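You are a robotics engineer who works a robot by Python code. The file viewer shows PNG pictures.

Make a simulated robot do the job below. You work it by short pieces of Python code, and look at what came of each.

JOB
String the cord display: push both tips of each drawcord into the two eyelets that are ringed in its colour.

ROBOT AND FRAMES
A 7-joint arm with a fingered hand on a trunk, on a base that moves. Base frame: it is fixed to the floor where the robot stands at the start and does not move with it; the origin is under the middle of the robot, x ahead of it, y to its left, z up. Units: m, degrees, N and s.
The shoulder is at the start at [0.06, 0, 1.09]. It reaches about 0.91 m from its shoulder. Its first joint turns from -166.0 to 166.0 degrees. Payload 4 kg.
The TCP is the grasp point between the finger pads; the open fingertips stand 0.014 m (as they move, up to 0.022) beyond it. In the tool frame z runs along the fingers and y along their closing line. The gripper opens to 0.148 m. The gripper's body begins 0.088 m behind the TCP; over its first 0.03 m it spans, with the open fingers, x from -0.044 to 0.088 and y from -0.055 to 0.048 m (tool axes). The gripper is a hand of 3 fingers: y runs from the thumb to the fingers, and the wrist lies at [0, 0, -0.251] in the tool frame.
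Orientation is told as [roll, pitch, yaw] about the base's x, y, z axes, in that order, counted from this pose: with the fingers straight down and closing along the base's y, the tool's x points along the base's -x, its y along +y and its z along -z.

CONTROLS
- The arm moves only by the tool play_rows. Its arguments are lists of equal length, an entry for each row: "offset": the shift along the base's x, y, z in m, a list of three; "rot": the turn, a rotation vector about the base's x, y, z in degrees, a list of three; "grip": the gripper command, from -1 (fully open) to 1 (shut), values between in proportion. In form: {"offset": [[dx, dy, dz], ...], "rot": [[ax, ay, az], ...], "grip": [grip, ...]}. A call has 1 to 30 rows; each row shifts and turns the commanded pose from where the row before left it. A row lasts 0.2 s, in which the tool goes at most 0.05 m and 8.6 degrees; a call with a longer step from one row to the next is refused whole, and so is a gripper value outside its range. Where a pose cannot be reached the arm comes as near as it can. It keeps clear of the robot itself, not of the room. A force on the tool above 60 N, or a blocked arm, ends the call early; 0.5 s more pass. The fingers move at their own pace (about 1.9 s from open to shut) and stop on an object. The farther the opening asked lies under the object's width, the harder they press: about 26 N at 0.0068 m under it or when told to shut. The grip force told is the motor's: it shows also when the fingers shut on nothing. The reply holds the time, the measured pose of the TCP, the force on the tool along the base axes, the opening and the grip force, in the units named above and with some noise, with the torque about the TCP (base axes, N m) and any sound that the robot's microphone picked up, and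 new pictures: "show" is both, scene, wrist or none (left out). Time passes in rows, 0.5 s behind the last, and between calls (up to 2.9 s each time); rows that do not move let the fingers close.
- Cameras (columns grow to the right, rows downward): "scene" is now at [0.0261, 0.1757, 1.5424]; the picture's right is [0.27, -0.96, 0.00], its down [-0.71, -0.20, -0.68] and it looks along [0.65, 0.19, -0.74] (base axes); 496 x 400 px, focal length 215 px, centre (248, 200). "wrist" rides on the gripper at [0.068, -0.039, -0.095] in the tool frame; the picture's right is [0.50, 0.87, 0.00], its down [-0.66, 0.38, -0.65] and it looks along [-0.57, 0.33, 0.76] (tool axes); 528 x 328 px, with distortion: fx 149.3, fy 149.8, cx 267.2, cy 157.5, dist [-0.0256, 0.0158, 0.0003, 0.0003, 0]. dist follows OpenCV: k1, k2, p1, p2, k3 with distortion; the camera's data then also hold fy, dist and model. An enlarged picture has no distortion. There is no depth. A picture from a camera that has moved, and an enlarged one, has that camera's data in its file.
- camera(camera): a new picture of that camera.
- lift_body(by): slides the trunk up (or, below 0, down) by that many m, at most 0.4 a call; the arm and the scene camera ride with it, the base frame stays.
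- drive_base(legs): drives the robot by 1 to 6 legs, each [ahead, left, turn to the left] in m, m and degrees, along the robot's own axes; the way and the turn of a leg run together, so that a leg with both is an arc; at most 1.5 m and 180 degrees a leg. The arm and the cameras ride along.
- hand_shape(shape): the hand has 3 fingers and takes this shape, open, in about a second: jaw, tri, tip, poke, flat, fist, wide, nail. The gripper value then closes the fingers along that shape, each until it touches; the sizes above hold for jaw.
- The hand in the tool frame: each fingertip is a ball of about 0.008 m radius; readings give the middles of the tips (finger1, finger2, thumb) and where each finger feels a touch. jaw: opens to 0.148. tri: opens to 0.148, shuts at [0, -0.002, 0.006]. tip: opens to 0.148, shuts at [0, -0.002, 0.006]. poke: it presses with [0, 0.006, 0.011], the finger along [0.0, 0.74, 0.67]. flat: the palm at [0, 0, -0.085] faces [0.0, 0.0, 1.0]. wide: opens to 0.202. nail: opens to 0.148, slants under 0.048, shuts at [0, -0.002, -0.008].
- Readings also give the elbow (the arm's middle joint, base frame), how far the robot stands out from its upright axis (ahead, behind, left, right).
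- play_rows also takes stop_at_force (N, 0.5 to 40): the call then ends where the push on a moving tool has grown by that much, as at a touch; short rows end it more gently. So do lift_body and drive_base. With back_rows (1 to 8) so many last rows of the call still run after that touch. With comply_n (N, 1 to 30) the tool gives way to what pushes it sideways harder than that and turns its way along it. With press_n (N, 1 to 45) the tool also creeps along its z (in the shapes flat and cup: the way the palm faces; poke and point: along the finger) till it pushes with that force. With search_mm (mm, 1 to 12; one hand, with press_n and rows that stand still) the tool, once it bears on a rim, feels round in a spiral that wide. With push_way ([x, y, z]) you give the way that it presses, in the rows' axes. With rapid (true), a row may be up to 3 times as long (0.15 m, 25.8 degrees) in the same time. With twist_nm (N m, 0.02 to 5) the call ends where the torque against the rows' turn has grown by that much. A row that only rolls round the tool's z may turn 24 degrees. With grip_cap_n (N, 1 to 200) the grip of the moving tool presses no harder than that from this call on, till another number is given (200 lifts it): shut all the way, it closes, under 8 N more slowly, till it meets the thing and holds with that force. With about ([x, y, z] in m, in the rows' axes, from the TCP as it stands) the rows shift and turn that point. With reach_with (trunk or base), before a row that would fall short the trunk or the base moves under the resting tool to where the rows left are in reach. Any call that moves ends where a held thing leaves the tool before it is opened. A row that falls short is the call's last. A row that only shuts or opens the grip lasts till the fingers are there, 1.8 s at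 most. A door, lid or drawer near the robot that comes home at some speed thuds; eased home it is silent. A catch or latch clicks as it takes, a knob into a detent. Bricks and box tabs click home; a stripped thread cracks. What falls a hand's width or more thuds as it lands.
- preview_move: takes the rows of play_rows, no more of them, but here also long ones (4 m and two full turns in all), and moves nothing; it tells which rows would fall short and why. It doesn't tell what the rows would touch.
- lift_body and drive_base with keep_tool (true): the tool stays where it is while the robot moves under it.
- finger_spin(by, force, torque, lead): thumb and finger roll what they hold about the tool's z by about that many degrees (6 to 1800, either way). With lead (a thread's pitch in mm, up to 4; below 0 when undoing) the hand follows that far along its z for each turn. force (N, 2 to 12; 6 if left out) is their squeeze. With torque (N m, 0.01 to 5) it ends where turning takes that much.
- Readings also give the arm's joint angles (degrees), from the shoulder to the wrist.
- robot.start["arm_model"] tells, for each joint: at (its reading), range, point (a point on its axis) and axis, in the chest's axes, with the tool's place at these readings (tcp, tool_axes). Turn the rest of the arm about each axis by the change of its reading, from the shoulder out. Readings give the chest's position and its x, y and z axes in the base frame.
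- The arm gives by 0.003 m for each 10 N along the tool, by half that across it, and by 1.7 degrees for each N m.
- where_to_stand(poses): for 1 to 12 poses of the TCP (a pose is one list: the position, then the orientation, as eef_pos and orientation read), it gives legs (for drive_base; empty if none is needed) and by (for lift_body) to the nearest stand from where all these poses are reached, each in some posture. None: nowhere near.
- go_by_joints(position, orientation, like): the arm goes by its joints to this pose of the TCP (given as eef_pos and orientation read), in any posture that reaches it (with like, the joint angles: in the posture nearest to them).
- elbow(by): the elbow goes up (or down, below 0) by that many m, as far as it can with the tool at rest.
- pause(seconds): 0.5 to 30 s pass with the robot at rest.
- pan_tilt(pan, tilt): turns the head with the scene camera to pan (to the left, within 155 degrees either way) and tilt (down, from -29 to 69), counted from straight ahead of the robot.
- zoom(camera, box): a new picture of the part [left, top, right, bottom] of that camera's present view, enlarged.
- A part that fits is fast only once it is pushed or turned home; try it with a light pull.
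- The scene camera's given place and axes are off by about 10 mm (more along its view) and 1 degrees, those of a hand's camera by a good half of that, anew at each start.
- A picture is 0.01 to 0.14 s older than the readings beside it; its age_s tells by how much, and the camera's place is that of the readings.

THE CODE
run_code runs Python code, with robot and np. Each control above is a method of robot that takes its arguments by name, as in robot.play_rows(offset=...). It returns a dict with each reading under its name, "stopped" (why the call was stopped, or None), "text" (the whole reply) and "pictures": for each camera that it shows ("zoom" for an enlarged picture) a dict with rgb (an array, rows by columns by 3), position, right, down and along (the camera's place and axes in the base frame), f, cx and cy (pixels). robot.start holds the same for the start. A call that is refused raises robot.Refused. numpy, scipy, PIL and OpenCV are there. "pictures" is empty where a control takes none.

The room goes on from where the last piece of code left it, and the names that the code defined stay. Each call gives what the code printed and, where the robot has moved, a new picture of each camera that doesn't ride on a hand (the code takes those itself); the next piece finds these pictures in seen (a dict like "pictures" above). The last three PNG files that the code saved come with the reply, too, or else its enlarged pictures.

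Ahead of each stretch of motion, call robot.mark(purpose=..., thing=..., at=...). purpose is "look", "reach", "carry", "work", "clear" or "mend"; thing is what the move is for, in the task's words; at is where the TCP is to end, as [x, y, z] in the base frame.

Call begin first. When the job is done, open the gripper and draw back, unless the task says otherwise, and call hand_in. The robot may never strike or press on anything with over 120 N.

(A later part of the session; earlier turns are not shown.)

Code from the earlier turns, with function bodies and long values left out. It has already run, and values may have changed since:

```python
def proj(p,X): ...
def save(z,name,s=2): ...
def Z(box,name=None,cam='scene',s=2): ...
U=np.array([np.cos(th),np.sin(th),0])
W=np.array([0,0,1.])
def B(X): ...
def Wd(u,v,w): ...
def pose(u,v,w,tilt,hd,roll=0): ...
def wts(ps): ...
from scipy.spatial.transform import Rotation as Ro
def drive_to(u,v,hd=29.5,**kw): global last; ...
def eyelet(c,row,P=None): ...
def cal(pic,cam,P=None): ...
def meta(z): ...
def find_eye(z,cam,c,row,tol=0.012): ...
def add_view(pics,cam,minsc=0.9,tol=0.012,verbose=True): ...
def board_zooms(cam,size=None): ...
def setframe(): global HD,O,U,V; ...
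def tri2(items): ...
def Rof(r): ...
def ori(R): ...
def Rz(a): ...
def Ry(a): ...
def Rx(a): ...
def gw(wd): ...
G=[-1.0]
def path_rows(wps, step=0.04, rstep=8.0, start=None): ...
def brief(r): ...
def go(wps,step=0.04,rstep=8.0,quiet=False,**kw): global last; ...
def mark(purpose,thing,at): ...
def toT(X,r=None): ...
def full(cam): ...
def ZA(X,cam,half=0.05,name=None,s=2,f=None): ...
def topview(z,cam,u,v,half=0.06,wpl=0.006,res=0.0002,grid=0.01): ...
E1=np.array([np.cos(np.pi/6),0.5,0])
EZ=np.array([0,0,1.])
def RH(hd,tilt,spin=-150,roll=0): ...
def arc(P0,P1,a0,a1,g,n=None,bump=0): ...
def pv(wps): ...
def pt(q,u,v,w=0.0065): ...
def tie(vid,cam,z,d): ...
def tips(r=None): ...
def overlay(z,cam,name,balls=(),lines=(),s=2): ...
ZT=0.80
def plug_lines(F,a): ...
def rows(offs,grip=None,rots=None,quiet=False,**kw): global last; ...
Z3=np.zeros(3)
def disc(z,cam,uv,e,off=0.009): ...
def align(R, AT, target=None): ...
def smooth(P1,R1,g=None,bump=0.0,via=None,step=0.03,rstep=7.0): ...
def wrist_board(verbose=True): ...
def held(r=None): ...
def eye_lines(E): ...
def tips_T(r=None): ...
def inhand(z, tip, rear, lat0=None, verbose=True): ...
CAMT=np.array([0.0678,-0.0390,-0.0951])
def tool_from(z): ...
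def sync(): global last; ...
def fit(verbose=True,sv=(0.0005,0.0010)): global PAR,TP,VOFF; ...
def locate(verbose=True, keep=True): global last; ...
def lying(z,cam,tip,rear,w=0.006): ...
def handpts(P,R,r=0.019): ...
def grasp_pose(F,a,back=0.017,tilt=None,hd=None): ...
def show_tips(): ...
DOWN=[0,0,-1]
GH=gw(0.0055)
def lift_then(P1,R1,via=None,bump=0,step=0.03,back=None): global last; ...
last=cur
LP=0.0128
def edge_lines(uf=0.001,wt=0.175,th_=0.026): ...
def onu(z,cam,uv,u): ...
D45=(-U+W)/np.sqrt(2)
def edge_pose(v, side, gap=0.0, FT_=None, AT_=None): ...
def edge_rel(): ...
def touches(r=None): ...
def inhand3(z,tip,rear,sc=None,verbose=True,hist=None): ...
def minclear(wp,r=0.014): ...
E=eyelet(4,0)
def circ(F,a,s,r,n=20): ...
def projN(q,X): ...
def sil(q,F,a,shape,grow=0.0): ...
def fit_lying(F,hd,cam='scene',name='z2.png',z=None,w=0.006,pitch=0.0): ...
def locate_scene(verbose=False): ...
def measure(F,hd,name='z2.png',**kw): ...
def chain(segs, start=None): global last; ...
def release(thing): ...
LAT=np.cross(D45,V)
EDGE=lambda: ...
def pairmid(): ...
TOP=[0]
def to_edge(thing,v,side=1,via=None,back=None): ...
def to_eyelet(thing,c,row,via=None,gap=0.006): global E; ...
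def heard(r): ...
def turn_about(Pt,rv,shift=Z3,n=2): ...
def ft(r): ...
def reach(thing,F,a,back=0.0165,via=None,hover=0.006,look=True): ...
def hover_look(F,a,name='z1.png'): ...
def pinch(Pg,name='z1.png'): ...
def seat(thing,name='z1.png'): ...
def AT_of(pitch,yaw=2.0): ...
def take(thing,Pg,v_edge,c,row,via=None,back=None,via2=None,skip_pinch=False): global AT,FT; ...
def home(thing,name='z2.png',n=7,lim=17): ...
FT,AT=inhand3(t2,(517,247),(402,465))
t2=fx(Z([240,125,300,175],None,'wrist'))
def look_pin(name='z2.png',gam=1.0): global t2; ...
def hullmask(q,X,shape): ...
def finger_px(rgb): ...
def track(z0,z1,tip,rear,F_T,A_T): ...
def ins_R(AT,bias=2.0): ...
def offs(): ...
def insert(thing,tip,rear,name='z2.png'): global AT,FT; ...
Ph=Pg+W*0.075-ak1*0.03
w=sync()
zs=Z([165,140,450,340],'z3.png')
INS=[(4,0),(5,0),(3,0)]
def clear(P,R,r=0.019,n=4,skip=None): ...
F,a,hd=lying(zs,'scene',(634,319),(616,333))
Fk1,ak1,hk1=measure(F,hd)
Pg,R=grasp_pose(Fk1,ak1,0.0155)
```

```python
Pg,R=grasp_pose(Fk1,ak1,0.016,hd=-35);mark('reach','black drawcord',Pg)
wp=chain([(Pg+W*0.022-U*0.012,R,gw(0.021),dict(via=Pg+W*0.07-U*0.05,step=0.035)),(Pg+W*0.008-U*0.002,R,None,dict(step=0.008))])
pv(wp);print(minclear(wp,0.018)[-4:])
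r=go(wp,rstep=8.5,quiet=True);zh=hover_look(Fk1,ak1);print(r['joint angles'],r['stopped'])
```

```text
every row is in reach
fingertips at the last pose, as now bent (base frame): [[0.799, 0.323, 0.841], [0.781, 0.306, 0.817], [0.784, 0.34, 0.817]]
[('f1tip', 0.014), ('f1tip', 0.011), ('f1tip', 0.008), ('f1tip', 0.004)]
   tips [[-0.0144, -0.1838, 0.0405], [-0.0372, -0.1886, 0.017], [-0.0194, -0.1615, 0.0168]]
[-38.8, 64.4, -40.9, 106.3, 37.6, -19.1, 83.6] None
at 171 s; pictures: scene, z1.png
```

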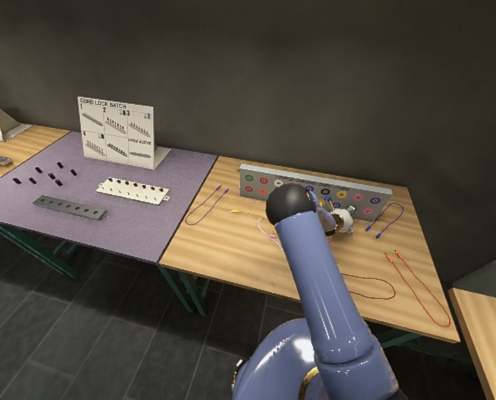

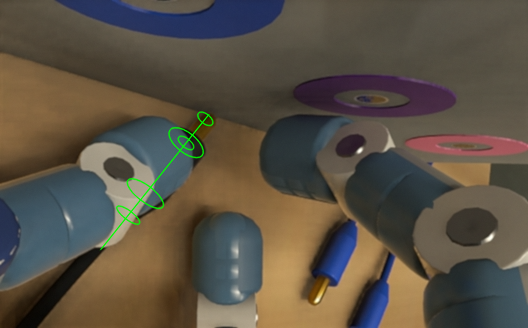

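```python
def pinch(Pg,name='z1.png'):
    sync();d=Pg+W*0.0005-np.array(last['eef_pos']);h=d*[1,1,0]
    if np.linalg.norm(h)>0.003:
        rows([h+W*min(0,d[2]+0.006),Z3],quiet=True);sync();d=Pg+W*0.0005-np.array(last['eef_pos'])
    rows([d],gw(0.019) if G[0]<gw(0.0219) else G[0],quiet=True)
    g=G[0]
    r=rows([Z3]*7,[g,g,g,GH,GH,GH,GH],press_n=3.2,push_way=DOWN,grip_cap_n=6,quiet=True)
    for k in range(3):
        T=tips_T();tc=touches();ii=[i for i in range(3) if i!=TOP[0]];dist=np.linalg.norm(T[ii[0]]-T[ii[1]]);h=B(pairmid())[2]
        inner=[bool(tc[i] is not None and (tc[i]-T[i])@(T[j]-T[i])/dist>0.0025) for i,j in(ii,ii[::-1])]
        print('pinch dist',round(dist,4),'h',round(h,4),inner,'top touch',tc[TOP[0]] is not None,'gf',r['grip_force'],'Fz',r['wrist_force'][2])
        if all(inner) or k==2: break
        r=rows([Z3]*2,press_n=2,push_way=DOWN,quiet=True)
    if name: z=Z([235,115,315,185],None,'wrist');save(z,name,1)
    sync()
    return all(inner) and h<0.0112 and dist>0.0205
def seat(thing,name='z1.png'):
    P_=np.array(last['eef_pos']);sync();last['eef_pos']=((P_+last['eef_pos'])/2).tolist()
    b=pairmid()-EDGE();lat=b@LAT;up=b@D45;T=tips_T();ii=[i for i in range(3) if i!=TOP[0]]
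    print('edge lat,up',round(lat,4),round(up,4),'dist',round(np.linalg.norm(T[ii[0]]-T[ii[1]]),4))
    mark('work',thing,np.array(last['eef_pos'])-D45*up)
    n=int(np.ceil((up-0.0075)/0.003))
    r=rows([-D45*(up-0.0075)/n-LAT*lat*0.7*(i==0) for i in range(n)],quiet=True)
    if r['stopped']: brief(r);return False
    P_=np.array(last['eef_pos']);sync();last['eef_pos']=((P_+last['eef_pos'])/2).tolist()
    b=pairmid()-EDGE();lat=b@LAT;up=b@D45;f=np.array(r['wrist_force'])@D45;print('touch lat,up',round(lat,4),round(up,4),'F',round(f,1))
    dl=-LAT*lat*0.6/4;st=-D45*(up+0.0003)/4+dl
    gs=[gw(0.012)]*5 if f>1.2 else [GH,GH]+[gw(0.012)]*3
    r=rows([st]*4+[Z3],gs,quiet=True);sync();b=pairmid()-EDGE();print('pressed lat,up',round(b@LAT,4),round(b@D45,4),'F',r['wrist_force'],r['stopped'])
    r=rows([Z3,Z3,D45*0.005,D45*0.012],1.0,grip_cap_n=8,quiet=True);print('seated',[t is not None for t in touches()],r['grip_force'],r['stopped'])
    if name: z=Z([235,115,315,185],None,'wrist');save(z,name,1)
    return all(t is not None for t in touches())
print(take('black drawcord',Pg,-0.05,5,1,via=Wd(-0.13,-0.12,0.17),back=-U*0.006))
```

```text
pinch dist 0.0219 h 0.0092 [True, True] top touch False gf 6.2 Fz 4.5
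at edge 179.2 [-17.5, 65.9, -58.0, 83.1, -64.4, -101.5, 64.7] None 2.0
edge lat,up -0.0008 0.0148 dist 0.0232
touch lat,up -0.0002 0.0099 F 3.3
pressed lat,up -0.0 -0.0011 F [-1.3, 0.0, 2.3] None
seated [True, True, True] 5.5 None
at eyelet 186.4 [-32.1, 49.6, -27.0, 125.2, 9.2, -63.1, 78.3] None 5.9
ok
at 186 s; pictures: scene, z1.png, z2.png
```

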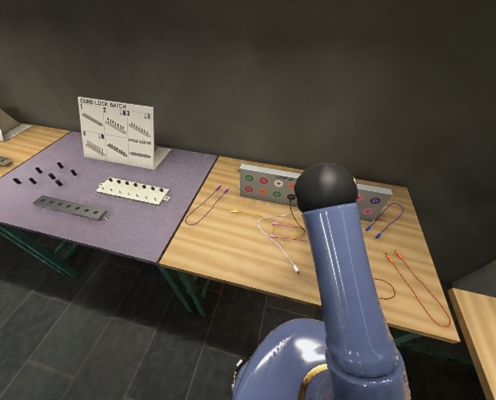

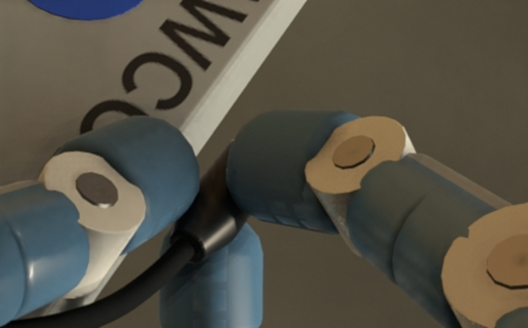

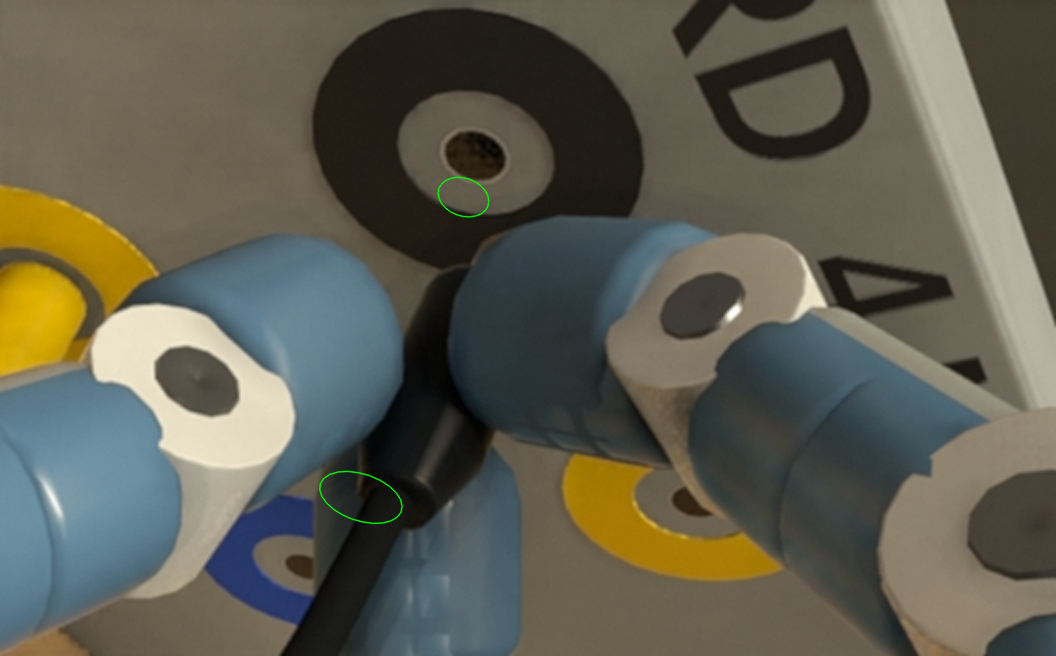

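```python
FT,AT=inhand3(t2,(503,259),(397,502))
fx=locate(keep=False,verbose=False);z=fx(Z([252,132,288,176],None,'wrist'));z['rgb']=(255*(z['rgb']/255.)**0.5).astype(np.uint8)
overlay(z,'wrist','z2.png',lines=plug_lines(*held()));print(offs())
```

```text
FT [0.0022 0.0061 0.021 ] AT [0.136 0.236 0.962] pitch 76.3 yaw -7.8 tips [[-0.0145, 0.0024, 0.0116], [-0.016, -0.009, -0.0078], [-0.0196, 0.0106, -0.0068]] res [ 0.  -0.4 -0.4  0.9  0.1  0.9  1.4  0.9]
off [-4.5 -9.2 -0. ] hd -9.7 pitch -0.5
at 186 s; pictures: z2.png
```

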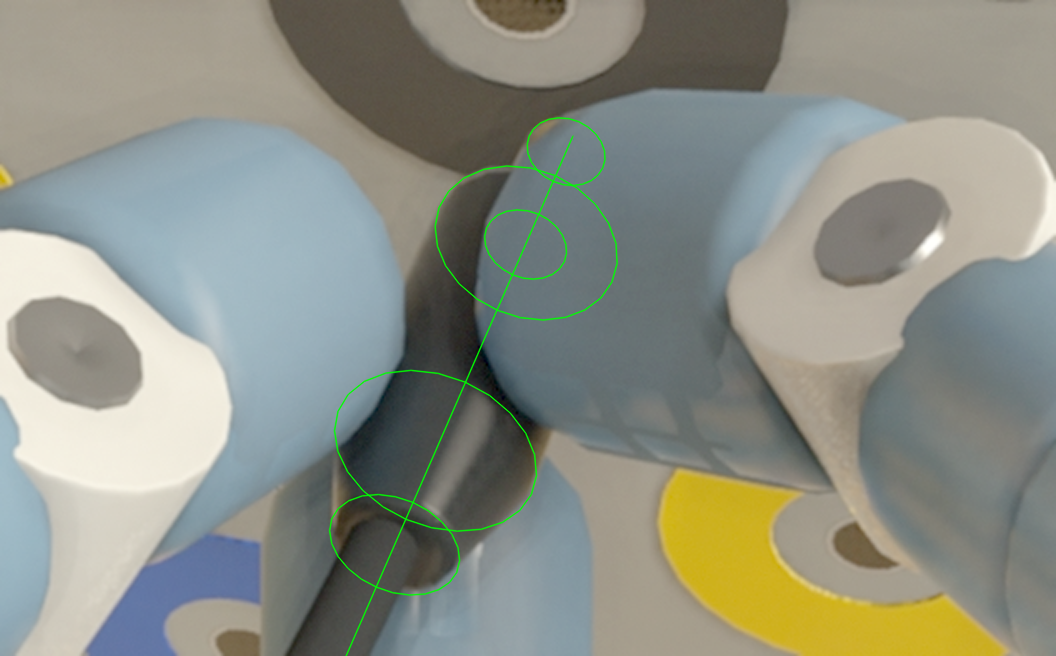

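```python
print(insert('black drawcord',(503,259),(397,502)))
zs=Z([165,140,450,340],'z3.png')
```

```text
FT [0.0022 0.0061 0.021 ] AT [0.136 0.236 0.962] pitch 76.3 yaw -7.8 tips [[-0.0145, 0.0024, 0.0116], [-0.016, -0.009, -0.0078], [-0.0196, 0.0106, -0.0068]] res [ 0.  -0.4 -0.4  0.9  0.1  0.9  1.4  0.9]
off [-4.5 -9.2 -0. ] hd -9.7 pitch -0.5
tracked [[503, 255], [403, 500]]
off [-4.6 -0.3  1.4] hd 0.7 pitch 1.6
stage1 (array([-3.3, -0. ,  0.2]), array([ 0.01, -0.03, -0.01])) False off [ 6.4  0.5 -0.2] hd 0.8 pitch 1.6
home (array([-9.5,  0.3,  1.2]), array([-0.03, -0.01,  0.06])) ['heard: snap'] False gf 15.8
pull 1.9 [] None
virtual depth 0.0143
True
at 192 s; pictures: scene, z1.png, z2.png, z3.png
```

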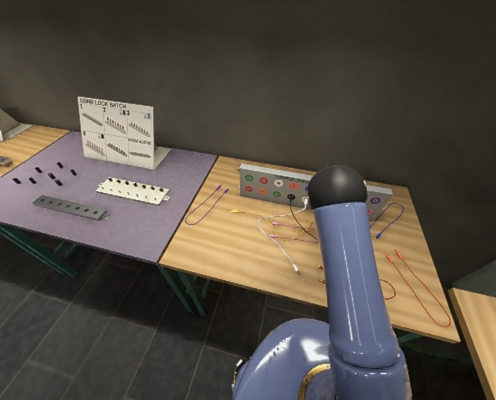

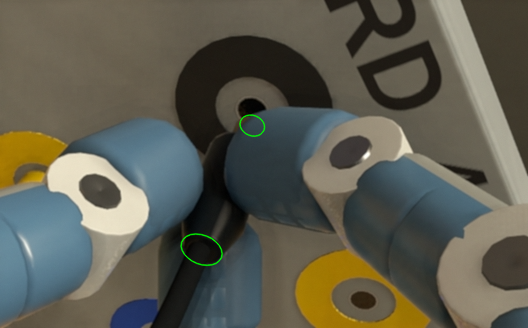

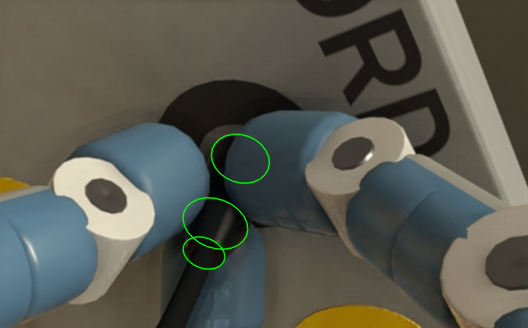

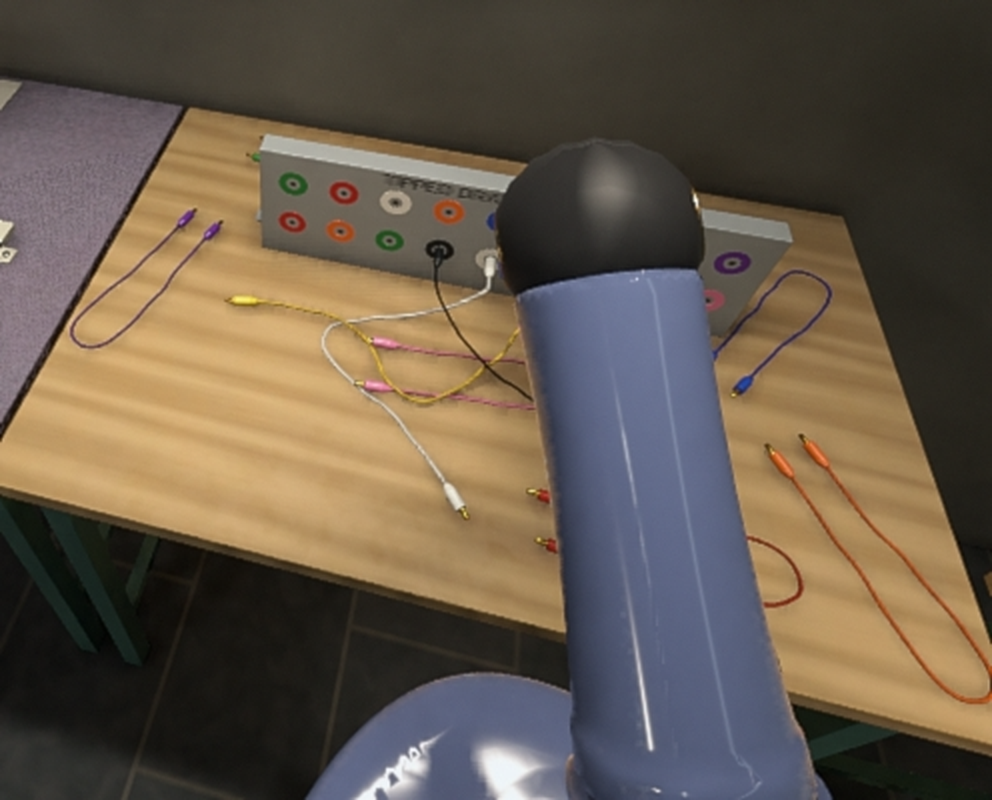

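```python
INS.append((5,1)) if (5,1) not in INS else None
print(INS)
import inspect
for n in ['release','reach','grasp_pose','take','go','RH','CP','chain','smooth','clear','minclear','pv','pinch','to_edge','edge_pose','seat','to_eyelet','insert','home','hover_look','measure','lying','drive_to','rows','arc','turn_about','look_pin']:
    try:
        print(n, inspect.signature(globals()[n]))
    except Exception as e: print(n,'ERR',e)
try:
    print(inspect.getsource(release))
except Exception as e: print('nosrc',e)
zs=Z([165,140,450,340],'z3.png')
```

```text
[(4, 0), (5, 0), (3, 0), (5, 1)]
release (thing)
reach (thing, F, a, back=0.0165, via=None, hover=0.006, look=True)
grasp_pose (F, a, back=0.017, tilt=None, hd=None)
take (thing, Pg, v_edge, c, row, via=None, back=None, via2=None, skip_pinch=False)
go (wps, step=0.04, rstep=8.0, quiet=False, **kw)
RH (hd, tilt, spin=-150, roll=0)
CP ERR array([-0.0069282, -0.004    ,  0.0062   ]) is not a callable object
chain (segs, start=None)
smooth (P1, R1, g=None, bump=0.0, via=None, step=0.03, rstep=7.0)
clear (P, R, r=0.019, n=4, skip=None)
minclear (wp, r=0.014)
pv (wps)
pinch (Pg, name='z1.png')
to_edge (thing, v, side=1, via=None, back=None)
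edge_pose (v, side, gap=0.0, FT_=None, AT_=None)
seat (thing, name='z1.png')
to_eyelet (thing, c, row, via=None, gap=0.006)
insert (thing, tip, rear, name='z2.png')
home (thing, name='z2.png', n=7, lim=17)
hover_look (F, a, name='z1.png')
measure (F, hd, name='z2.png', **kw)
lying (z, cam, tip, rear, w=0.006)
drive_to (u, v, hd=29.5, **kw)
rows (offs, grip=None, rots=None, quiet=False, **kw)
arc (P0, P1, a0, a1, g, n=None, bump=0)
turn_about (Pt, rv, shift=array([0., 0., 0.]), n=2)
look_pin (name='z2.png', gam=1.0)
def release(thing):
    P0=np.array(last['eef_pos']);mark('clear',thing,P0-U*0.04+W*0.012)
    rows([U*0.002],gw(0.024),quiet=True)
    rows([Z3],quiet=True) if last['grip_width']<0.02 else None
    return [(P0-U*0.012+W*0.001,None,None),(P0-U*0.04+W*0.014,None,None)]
at 192 s; pictures: z3.png
```

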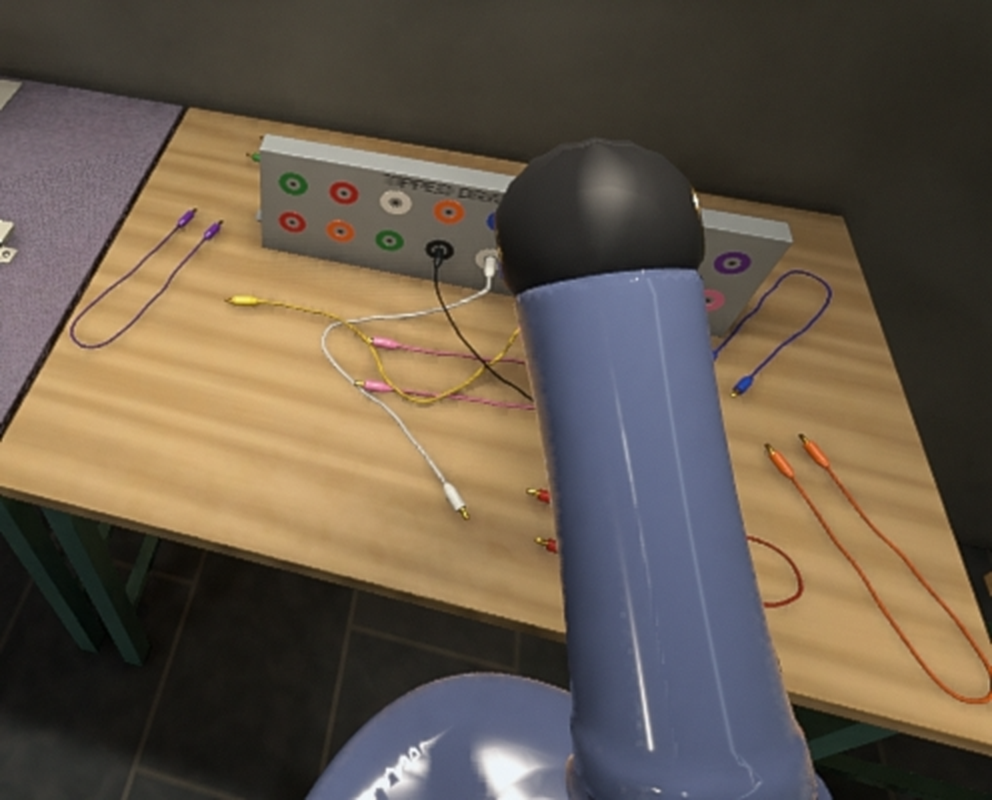

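```python
Fb2,ab2,hb2=lying(zs,'scene',(733,395),(752,375))
Fb2,ab2,hb2=measure(Fb2,hb2)
am=robot.start['arm_model'];print(am)
za=ZA(Wd(-0.1,-0.22,0),'wrist',0.15,'z1.png') if False else None
w=full('wrist');save(w,'z1.png',2)
```

```text
F [-0.0777 -0.2943  0.006 ] hd 143.6 len 0.0426
lying [-0.0796 -0.2942  0.006 ] hd 144.1
{'at': [17.05, 8.99, 28.81, 91.32, -4.35, 80.78, -77.81], 'range': [[-164.0, 164.0], [-84.0, 118.0], [-147.0, 147.0], [2.0, 147.0], [-164.0, 164.0], [-115.0, 115.0], [-172.0, 172.0]], 'point': [[0.06, -0.0001, -0.1617], [0.06, -0.0001, 0.0002], [0.075, -0.0047, 0.0999], [0.1456, -0.008, 0.3277], [0.2517, 0.012, 0.3471], [0.464, 0.0578, 0.312], [0.464, 0.0578, 0.242]], 'axis': [[0.0, 0.0001, -1.0], [0.2932, 0.956, 0.0001], [0.1494, -0.0459, 0.9877], [-0.1982, 0.9773, 0.0754], [0.965, 0.208, -0.1596], [-0.2106, 0.9776, 0.0005], [0.0005, 0.0006, -1.0]], 'slides': [False, False, False, False, False, False, False], 'tcp': [0.4641, 0.0579, 0.0613], 'tool_axes': [[-1.0, 0.0005, -0.0005], [0.0005, 1.0, 0.0006], [0.0005, 0.0006, -1.0]]}
at 192 s; pictures: z2.png, z1.png
```

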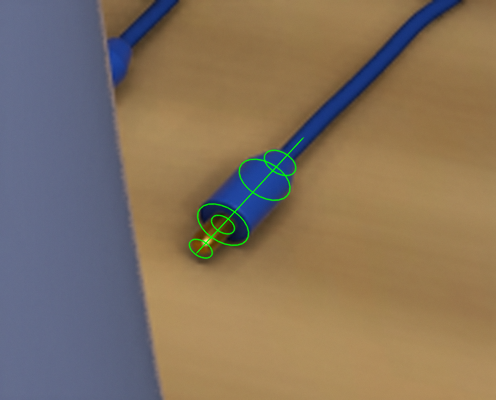

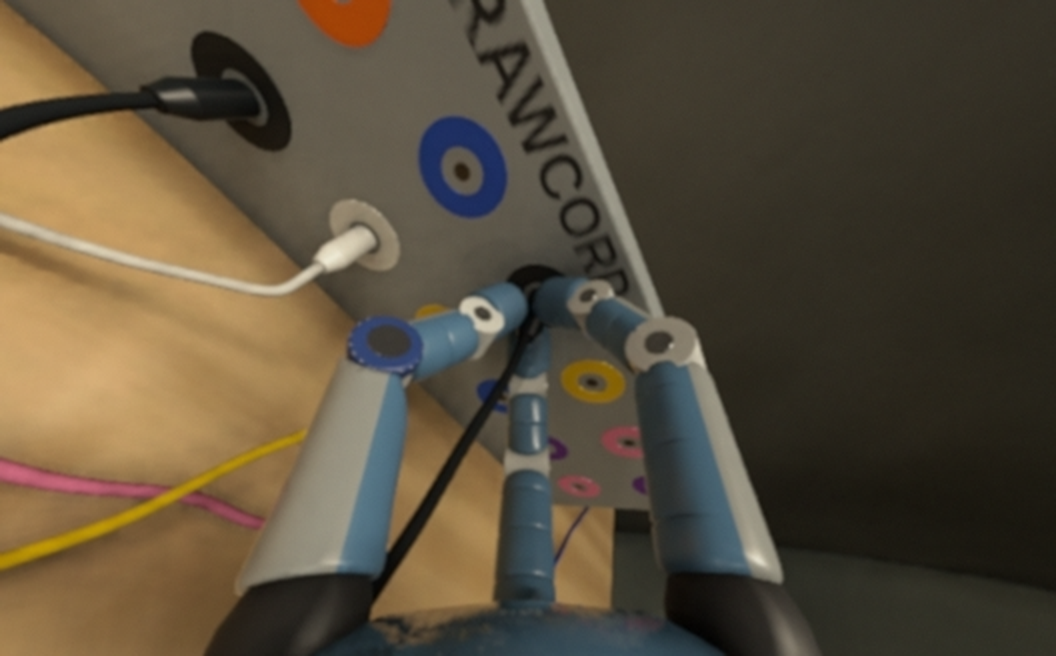

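```python
ES=[E1,np.array([-E1[0],E1[1],0]),np.array([0,-1.,0])];SP=[-150,-30,90]
def gpose(Q,hd,tilt,top):
    R=RH(hd,tilt,spin=SP[top]);Q=np.array(Q);Q[2]=ZT+0.009
    return Q-R@(-0.008*ES[top]+0.0062*EZ),R
dirv=lambda hd:Rz(HD+hd)@np.array([1.,0,0])
hb1=147;Fb1=Wd(-0.0536,-0.259,0.006);ab1=dirv(hb1)
Pg,Rg=gpose(Fb1-0.011*ab1,hb1-180,30,1);print(B(Pg),clear(Pg,Rg))
P0=np.array(last['eef_pos']);st=(P0-U*0.04+W*0.014,Rof(last))
wp=[(P0-U*0.012+W*0.001,None,None),(st[0],None,None)]+chain([(Pg+W*0.03-U*0.008,Rg,gw(0.022),dict(via=Wd(-0.11,-0.21,0.13),step=0.035))],start=st)
pv(wp);print(minclear(wp,0.019))
```

```text
[-0.04116402 -0.26707602  0.01836936] {'f2dip': 0.009, 'f2pip': 0.012, 'f2tip': 0.015, 'f1tip': 0.027}
every row is in reach
fingertips at the last pose, as now bent (base frame): [[0.808, 0.243, 0.841], [0.824, 0.232, 0.85], [0.809, 0.225, 0.843]]
[('f1tip-51', 0.002), ('f2tip-51', 0.011), ('thtip-51', 0.017), ('thtip-51', 0.025), ('f1tip', 0.052), ('f1tip', 0.055), ('f1tip', 0.058), ('f1tip', 0.06), ('f1tip', 0.061), ('f1tip', 0.062), ('f1tip', 0.062), ('f2tip', 0.06), ('f2tip', 0.056), ('f2tip', 0.051), ('f2dip', 0.044), ('f2dip', 0.036), ('f2dip', 0.027), ('f2dip', 0.017)]
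at 192 s; pictures: scene
```

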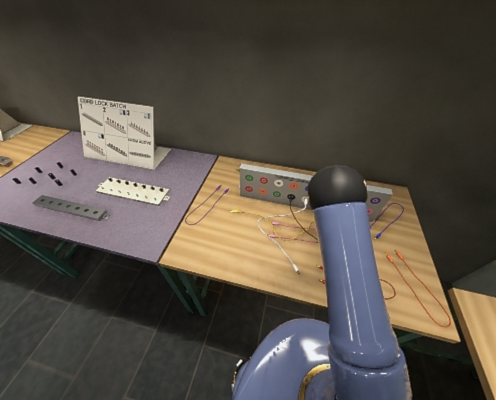

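```python
go(release('black drawcord'),quiet=True)
TOP[0]=1
mark('reach','blue drawcord',Pg)
wp=chain([(Pg+W*0.02-U*0.006,Rg,gw(0.022),dict(via=Wd(-0.11,-0.21,0.13),step=0.035))])
r=go(wp+[(None,None,None)],rstep=8.5);
z=hover_look(Fb1,ab1)
zs=Z([165,140,450,340],'z3.png')
```

```text
t 198.0 B [-0.0473 -0.265   0.0377] ori [ 16.4 -25.7 -36.1] F [0.7, 0.6, 0.7] T [0.01, -0.01, 0.04] w 0.0225 gf 0.0 stop None
    fingertips: [[0.0159, 0.0097, 0.0064], [-0.016, 0.0103, 0.0055], [0.0001, -0.0187, 0.0057]]
    joint angles: [-28.7, 66.5, -59.5, 96.7, -91.8, -33.2, 81.5]
    joints allow a turn about the tool's z of: [90.0, -300.0]
   tips [[-0.0415, -0.2494, 0.0271], [-0.0303, -0.2753, 0.0419], [-0.0601, -0.2761, 0.0274]]
at 198 s; pictures: scene, z1.png, z3.png
```

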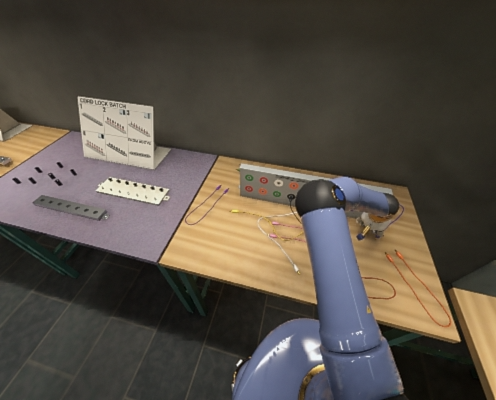

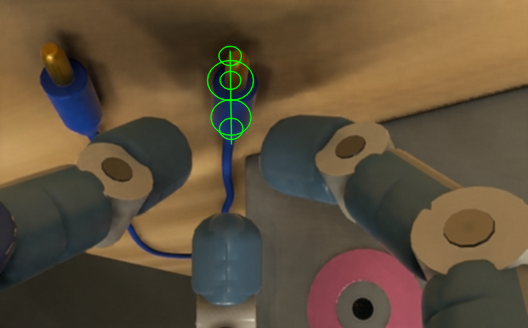

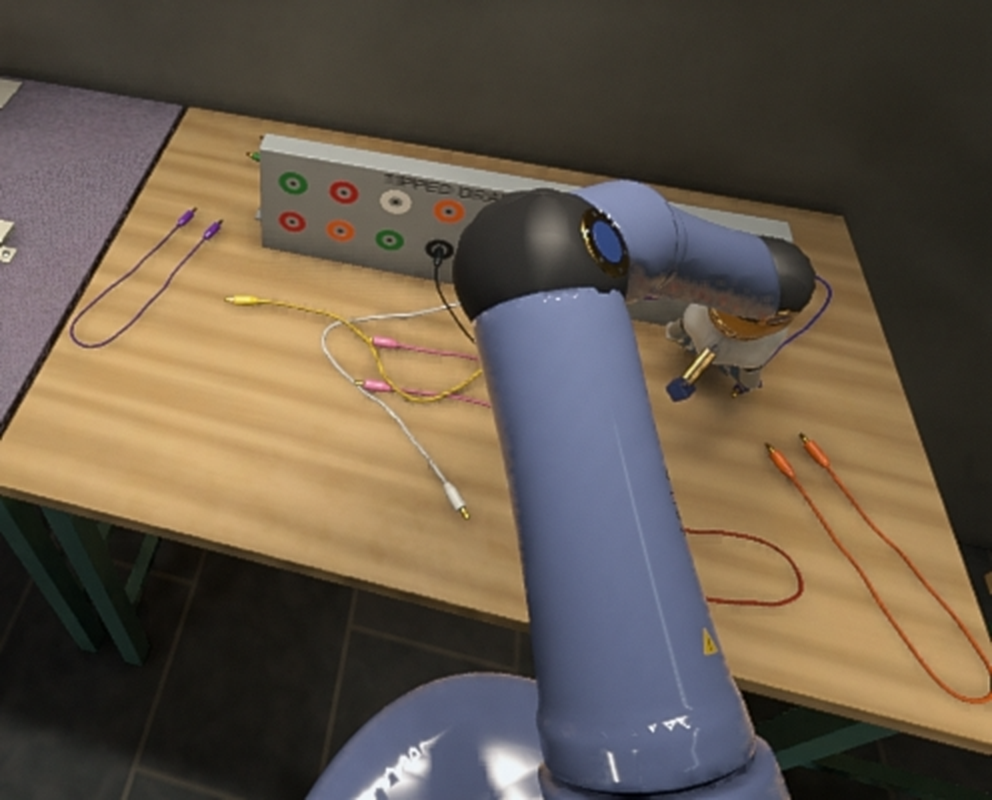

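```python
z=Z([245,105,295,155],None,'wrist');save(z,'z1.png',2)
Fb1,ab1,hb1=fit_lying(Fb1,hb1,cam='wrist',z=Z([230,100,310,160],None,'wrist'))
```

```text
lying [-0.0532 -0.2575  0.006 ] hd 143.1
at 198 s; pictures: z1.png, z2.png
```

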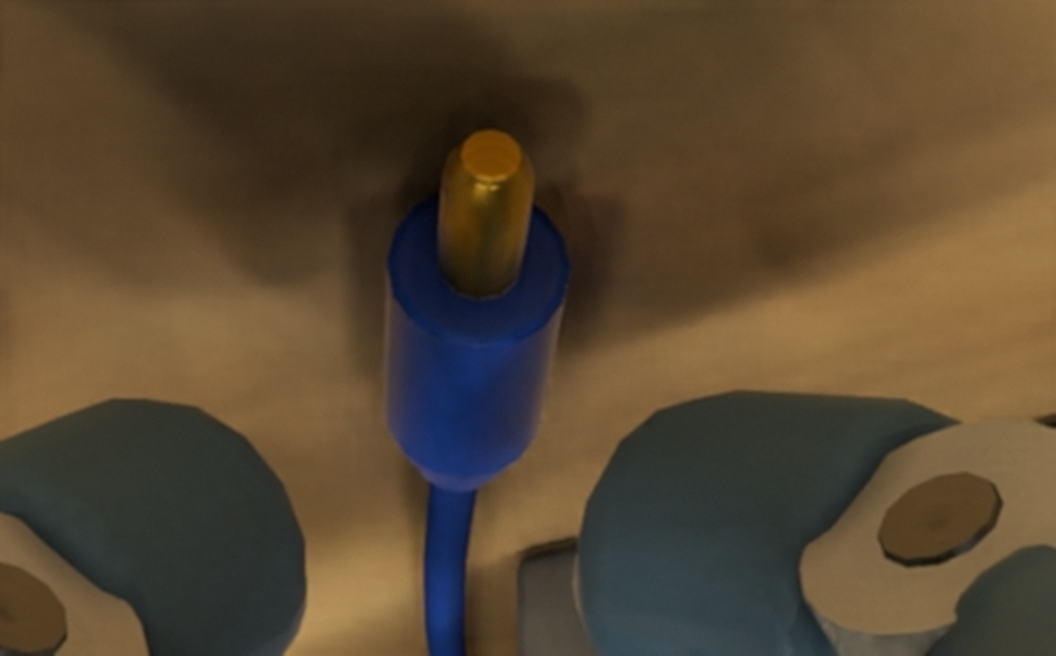

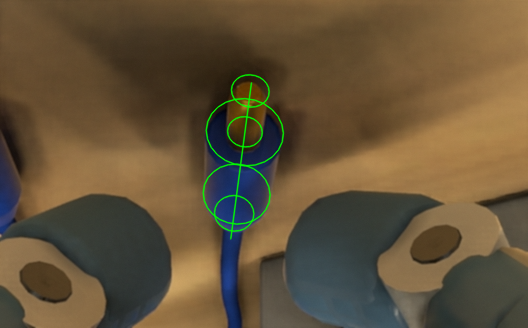

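```python
q=cal(zs,'scene');print([B(pt(q,*p,0.002)).round(3) for p in [(640,330),(660,410),(680,490)]])
Pg,Rg=gpose(Fb1-0.011*ab1,hb1-180+2,30,1)
P2,R2=gpose(Wd(-0.135,-0.205,0),82-180,30,1)
wp=chain([(Pg+W*0.008,Rg,None,{}),(P2+W*0.008,R2,None,dict(via=Wd(-0.12,-0.26,0.03)))]);pv(wp);print(minclear(wp))
```

```text
[array([-0.014, -0.193,  0.002]), array([-0.125, -0.208,  0.002]), array([-0.219, -0.221,  0.002])]
every row is in reach
fingertips at the last pose, as now bent (base frame): [[0.721, 0.251, 0.818], [0.716, 0.223, 0.831], [0.691, 0.239, 0.817]]
[('f2dip', 0.013), ('f2dip', 0.027), ('f2dip', 0.04), ('f2dip', 0.053), ('f1dip', 0.063), ('f1pip', 0.068), ('f1pip', 0.072), ('f1pip', 0.076), ('f1pip', 0.079), ('palm', 0.079), ('palm', 0.077)]
at 198 s; pictures: scene
```

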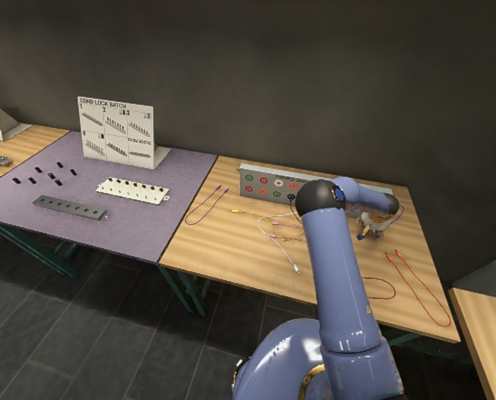

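```python
go([(Pg+W*0.007,Rg,None,0.008)],quiet=True)
ok=pinch(Pg);print(ok)
if ok:
    P2,R2=gpose(Wd(-0.135,-0.215,0),82-180,30,1);mark('carry','blue drawcord',P2)
    P0=np.array(last['eef_pos'])
    wp=chain([(P0+W*0.007,None,None,{}),(P2+W*0.006,R2,None,dict(via=Wd(-0.12,-0.262,0.03))),(P2+W*0.001,R2,None,{})])
    r=go(wp,rstep=8.5,grip_cap_n=2.5)
    z=Z([230,100,310,160],None,'wrist');save(z,'z2.png',1)
    save(full('wrist'),'z3.png',2)
```

```text
pinch dist 0.0227 h 0.011 [True, True] top touch True gf 5.0 Fz 3.1
True
t 204.8 B [-0.1337 -0.2188  0.0194] ori [ 16.2 -25.8 -99.5] F [0.1, -0.3, 0.7] T [0.03, 0.01, 0.02] w 0.0115 gf 3.0 stop None
    fingertips: [[0.0118, 0.0067, 0.0059], [-0.0086, 0.0056, 0.0036], [-0.0005, -0.0129, 0.0062]]
    touch: [[0.0099, 0.0012, 0.0084], -, [0.0035, -0.0096, 0.0076]]
    joint angles: [-44.4, 109.8, -102.5, 90.2, -93.9, -83.3, 172.4]
    joints allow a turn about the tool's z of: [0.0, -350.0]
at 205 s; pictures: scene, z1.png, z2.png, z3.png
```

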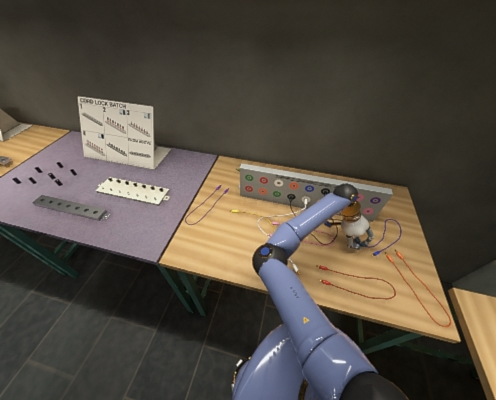

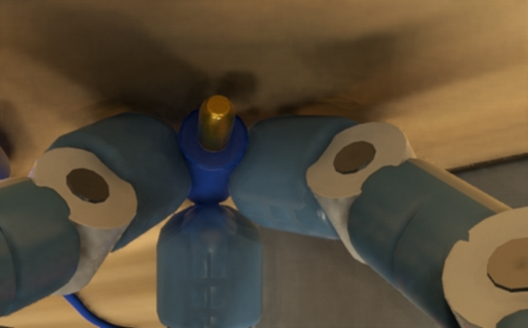

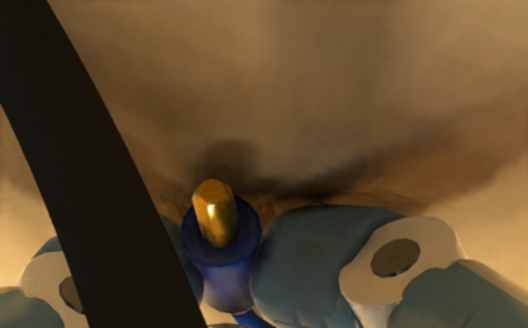

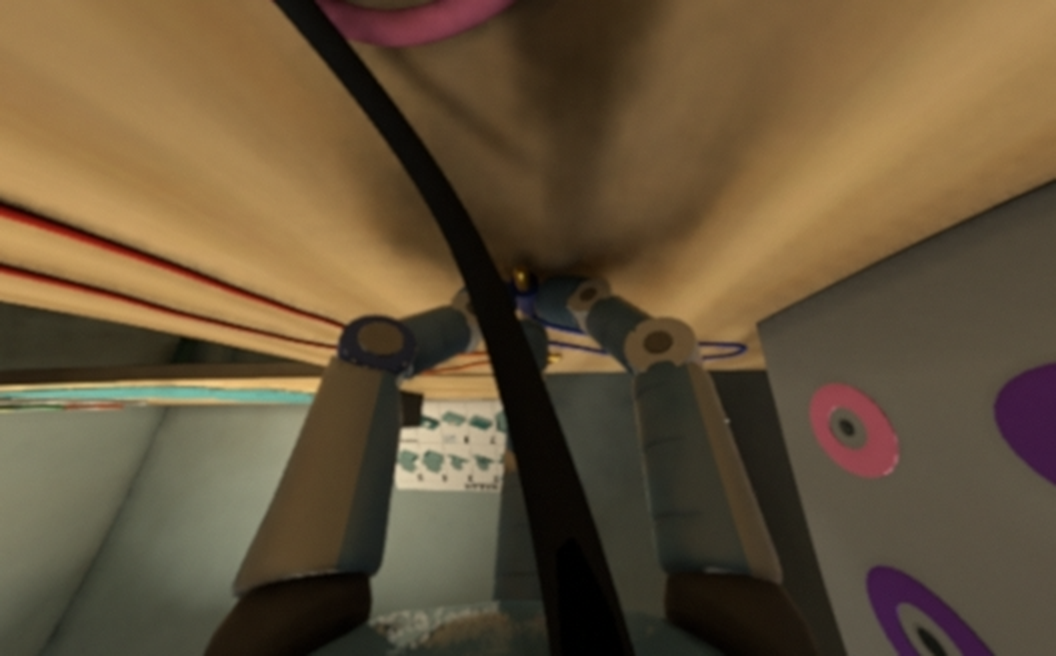

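```python
zs=Z([290,185,410,285],None);save(zs,'z2.png',2)
P_,R_=tool_from(full('wrist'));print({k:B(x[0]).round(3) for k,x in handpts(P_,R_).items()},B(P_+R_@CAMT));print(last['text'])
```

```text
{'f1tip': array([-0.116, -0.217,  0.008]), 'f1dip': array([-0.101, -0.204,  0.019]), 'f1pip': array([-0.088, -0.184,  0.043]), 'f2tip': array([-0.136, -0.241,  0.023]), 'f2dip': array([-0.136, -0.246,  0.046]), 'f2pip': array([-0.136, -0.241,  0.079]), 'thtip': array([-0.15 , -0.213,  0.008]), 'thdip': array([-0.162, -0.197,  0.019]), 'thpip': array([-0.17 , -0.175,  0.043]), 'cam': array([-0.12 , -0.098,  0.066]), 'palm': array([-0.128, -0.166,  0.114]), 'wrist': array([-0.12 , -0.096,  0.236])} [-0.12066407 -0.10627114  0.0615    ]
t: 204.8
eef_pos: [0.7152, 0.2317, 0.8194]
orientation: [16.2, -25.8, -99.5]
wrist_force: [0.1, -0.3, 0.7]
torque: [0.03, 0.01, 0.02]
grip_width: 0.0115
grip_force: 3.0
shape: tip
fingertips: [[0.0118, 0.0067, 0.0059], [-0.0086, 0.0056, 0.0036], [-0.0005, -0.0129, 0.0062]]
touch: [[0.0099, 0.0012, 0.0084], -, [0.0035, -0.0096, 0.0076]]
joint angles: [-44.4, 109.8, -102.5, 90.2, -93.9, -83.3, 172.4]
elbow: [0.3436, 0.3805, 0.9813]
joints allow a turn about the tool's z of: [0.0, -350.0]
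trunk travel left (down, up): [-0.524, 0.066]
robot x, y, heading: [0.163, 0.0523, 29.7]
stands out: [0.629, 0.343, 0.341, 0.316]
chest position: [0.1703, 0.0527, 1.0885]
chest axes: [[0.8701, 0.4929, -0.0001], [-0.4929, 0.8701, -0.0003], [0.0, 0.0003, 1.0]]
head pan, tilt: [15.9, 47.4]
at 205 s; pictures: z2.png
```

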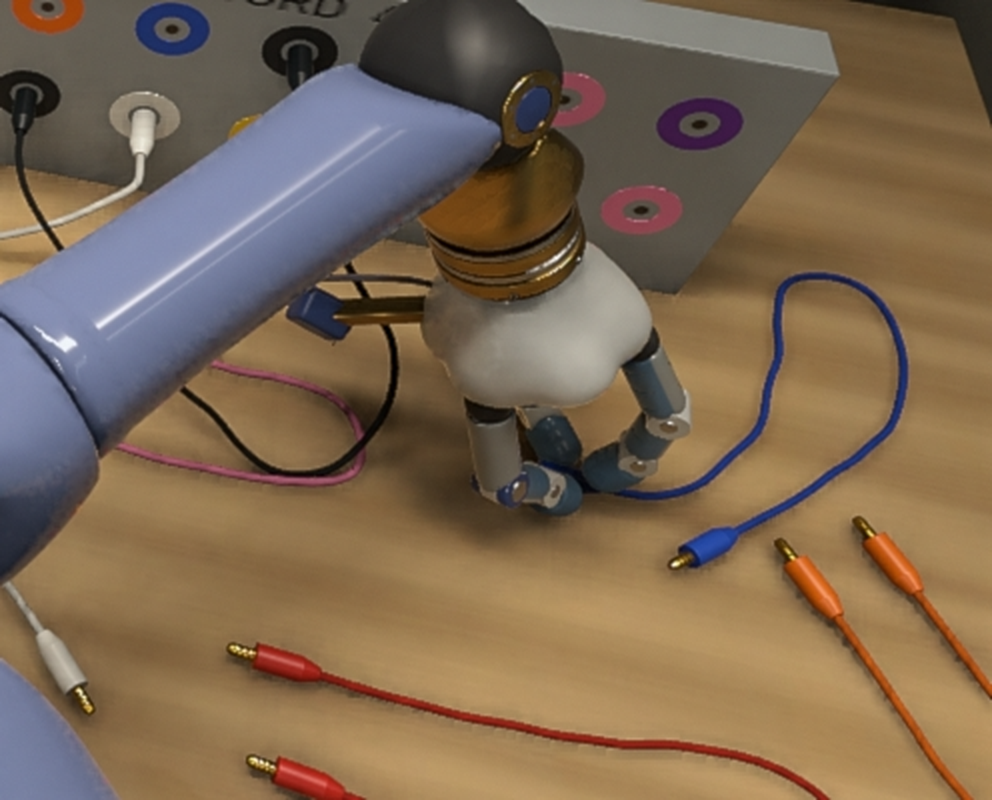

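```python
sync();Qm=pairmid();print(B(Qm))
z=Z([230,100,310,160],None,'wrist')
Fb1,ab1,hb1=fit_lying(Qm+0.011*dirv(84),84,cam='wrist',z=z)
P0=np.array(last['eef_pos'])
Pg,Rg=grasp_pose(Fb1,ab1,0.016)
wp=chain([(P0+W*0.018,None,None,{}),(Pg+W*0.022,Rg,gw(0.022),dict(via=(P0+Pg)/2+W*0.05))]);pv(wp);print(minclear(wp),len(wp))
```

```text
[-0.13327698 -0.21846057  0.01014632]
lying [-0.1327 -0.2083  0.006 ] hd 84.8
every row is in reach
fingertips at the last pose, as now bent (base frame): [[0.712, 0.237, 0.849], [0.726, 0.23, 0.834], [0.707, 0.222, 0.832]]
[('palm', 0.077), ('palm', 0.083), ('f1pip', 0.087), ('f1pip', 0.091), ('f1pip', 0.095), ('f1pip', 0.098), ('f1pip', 0.102), ('f1pip', 0.105), ('f1pip', 0.108), ('palm', 0.109), ('f2pip', 0.107), ('f2pip', 0.104), ('f2pip', 0.1), ('f2pip', 0.097), ('f2pip', 0.093), ('f2pip', 0.089)] 16
at 205 s; pictures: scene, z2.png
```

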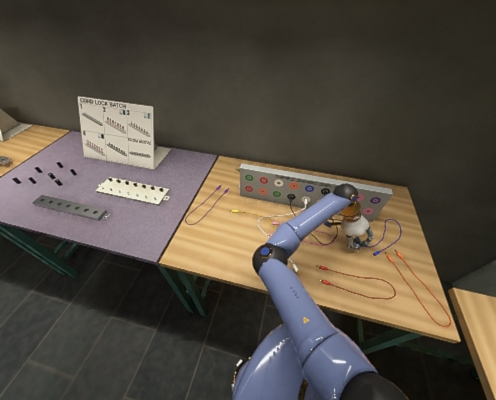

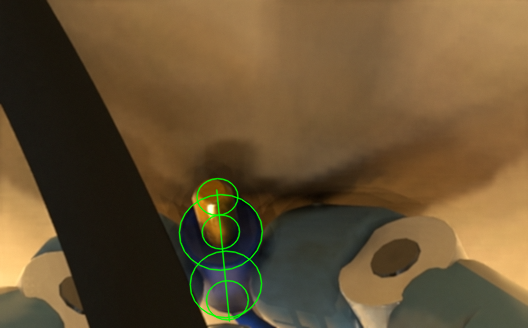

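```python
mark('reach','blue drawcord',Pg)
rows([Z3,Z3],gw(0.022),quiet=True)
TOP[0]=0
r=go(wp+[(None,None,None)],rstep=8.5)
print(last['elbow'])
zs=Z([290,185,410,285],None);save(zs,'z3.png',2)
Fb1,ab1,hb1=measure(Fb1,hb1)
z=hover_look(Fb1,ab1)
```

```text
t 209.6 B [-0.1345 -0.226   0.0401] ori [ 35.9  46.1 -18.8] F [-0.6, -0.1, 0.6] T [-0.01, 0.01, 0.02] w 0.0213 gf 0.1 stop None
    fingertips: [[0.0158, 0.0081, 0.0053], [-0.0171, 0.0098, 0.0064], [-0.0001, -0.0187, 0.006]]
    joint angles: [11.2, 78.5, -46.7, 63.6, -95.8, -108.0, 89.8]
    joints allow a turn about the tool's z of: [80.0, -260.0]
[0.5466, 0.1623, 1.1306]
lying [-0.1291 -0.2185  0.006 ] hd 62.0
   tips [[-0.1325, -0.212, 0.0518], [-0.1161, -0.228, 0.0281], [-0.1492, -0.2252, 0.0291]]
at 210 s; pictures: scene, z3.png, z2.png, z1.png
```

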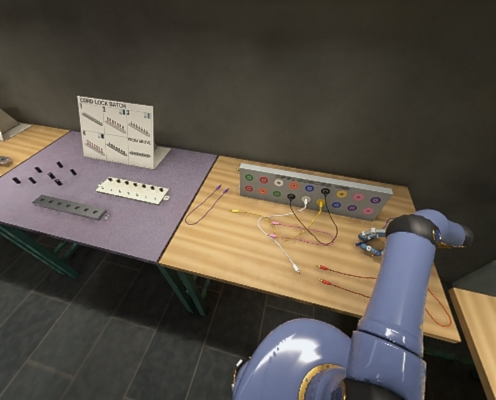

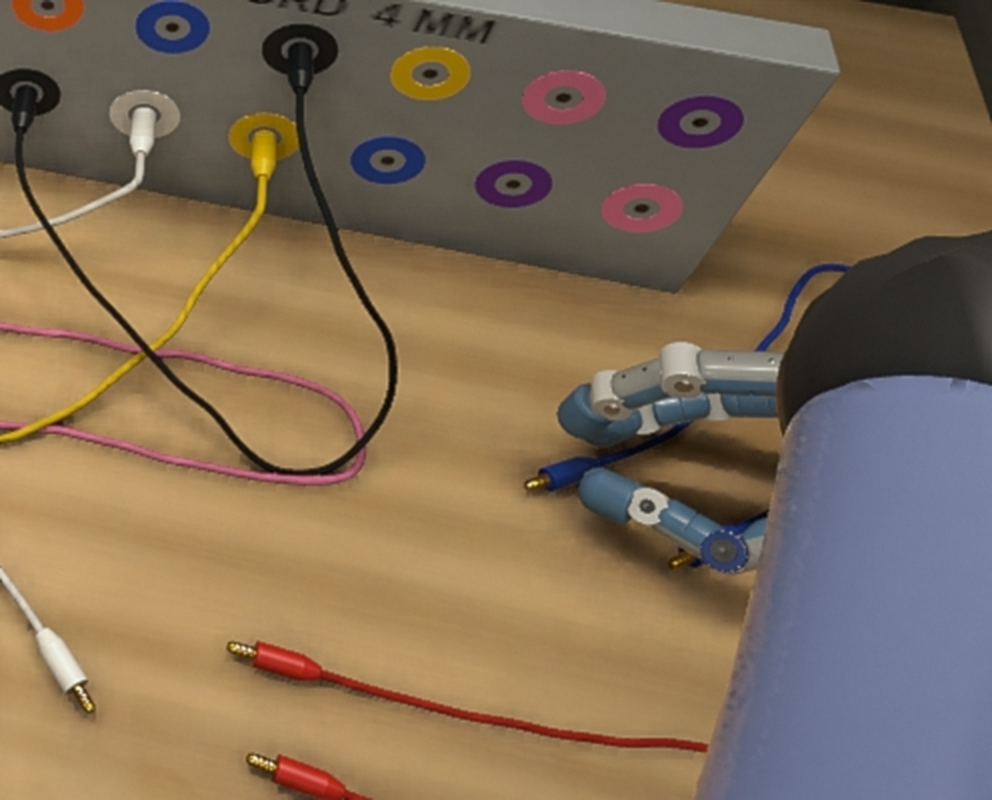

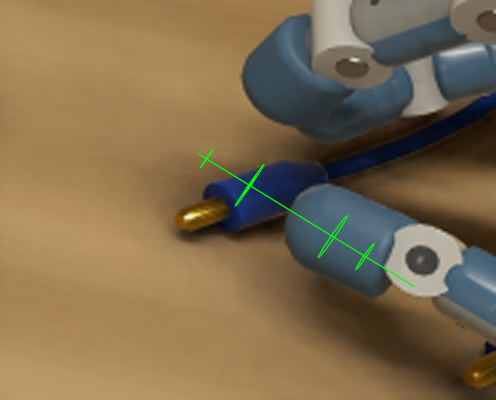

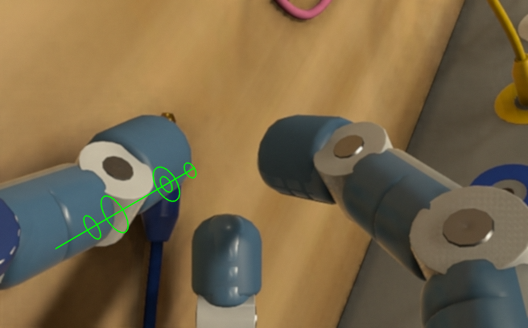

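```python
Fb1,ab1,hb1=lying(zs,'scene',(530,484),(603,462))
overlay(ZA(Fb1,'scene',0.04),'scene','z2.png',lines=plug_lines(Fb1,ab1),s=1)
z=hover_look(Fb1,ab1)
for hd_,tl in[(hb1,56),(110,56),(105,56),(100,56),(110,48)]:
    Pg,Rg=grasp_pose(Fb1,ab1,0.015,hd=hd_,tilt=tl);print(hd_,tl,B(Pg-0.251*Rg[:,2]).round(3));pv(chain([(Pg,Rg,None,{})]))
save(Z([150,280,496,400],None),'z3.png',2)
```

```text
F [-0.1362 -0.2117  0.006 ] hd 121.5 len 0.0414
   tips [[-0.1325, -0.212, 0.0518], [-0.1161, -0.228, 0.0281], [-0.1492, -0.2252, 0.0291]]
121.50072083749589 56 [-0.019 -0.402  0.159]
would fall short: row 5, 6 (row 5: joint 6 at its end (1 is at the shoulder); short by 0.004 m and 5.0 degrees; no clear posture reaches the last pose from here; it does with the base 0.1 m ahead and 0.0 to the left; it does with the tool turned by [11.0, -14.0, -24.0] degrees about the base axes; with reach_with the robot looks for a place from which the rows are in reach)
fingertips at the last pose, as now bent (base frame): [[0.708, 0.236, 0.831], [0.73, 0.244, 0.808], [0.714, 0.214, 0.808]]
110 56 [-0.057 -0.421  0.159]
would fall short: row 4 (row 4: joint 6 at its end (1 is at the shoulder); short by 0.003 m and 3.0 degrees; the last pose is in reach with the trunk moved by -0.1 m; with reach_with the robot looks for a place from which the rows are in reach)
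fingertips at the last pose, as now bent (base frame): [[0.71, 0.238, 0.832], [0.733, 0.242, 0.808], [0.712, 0.216, 0.808]]
105 56 [-0.074 -0.426  0.159]
every row is in reach
fingertips at the last pose, as now bent (base frame): [[0.711, 0.239, 0.831], [0.734, 0.241, 0.808], [0.711, 0.217, 0.808]]
100 56 [-0.092 -0.43   0.159]
every row is in reach
fingertips at the last pose, as now bent (base frame): [[0.711, 0.24, 0.831], [0.735, 0.239, 0.808], [0.709, 0.217, 0.808]]
110 48 [-0.065 -0.399  0.187]
every row is in reach
fingertips at the last pose, as now bent (base frame): [[0.708, 0.24, 0.829], [0.733, 0.242, 0.808], [0.712, 0.216, 0.808]]
at 210 s; pictures: scene, z2.png, z1.png, z3.png
```

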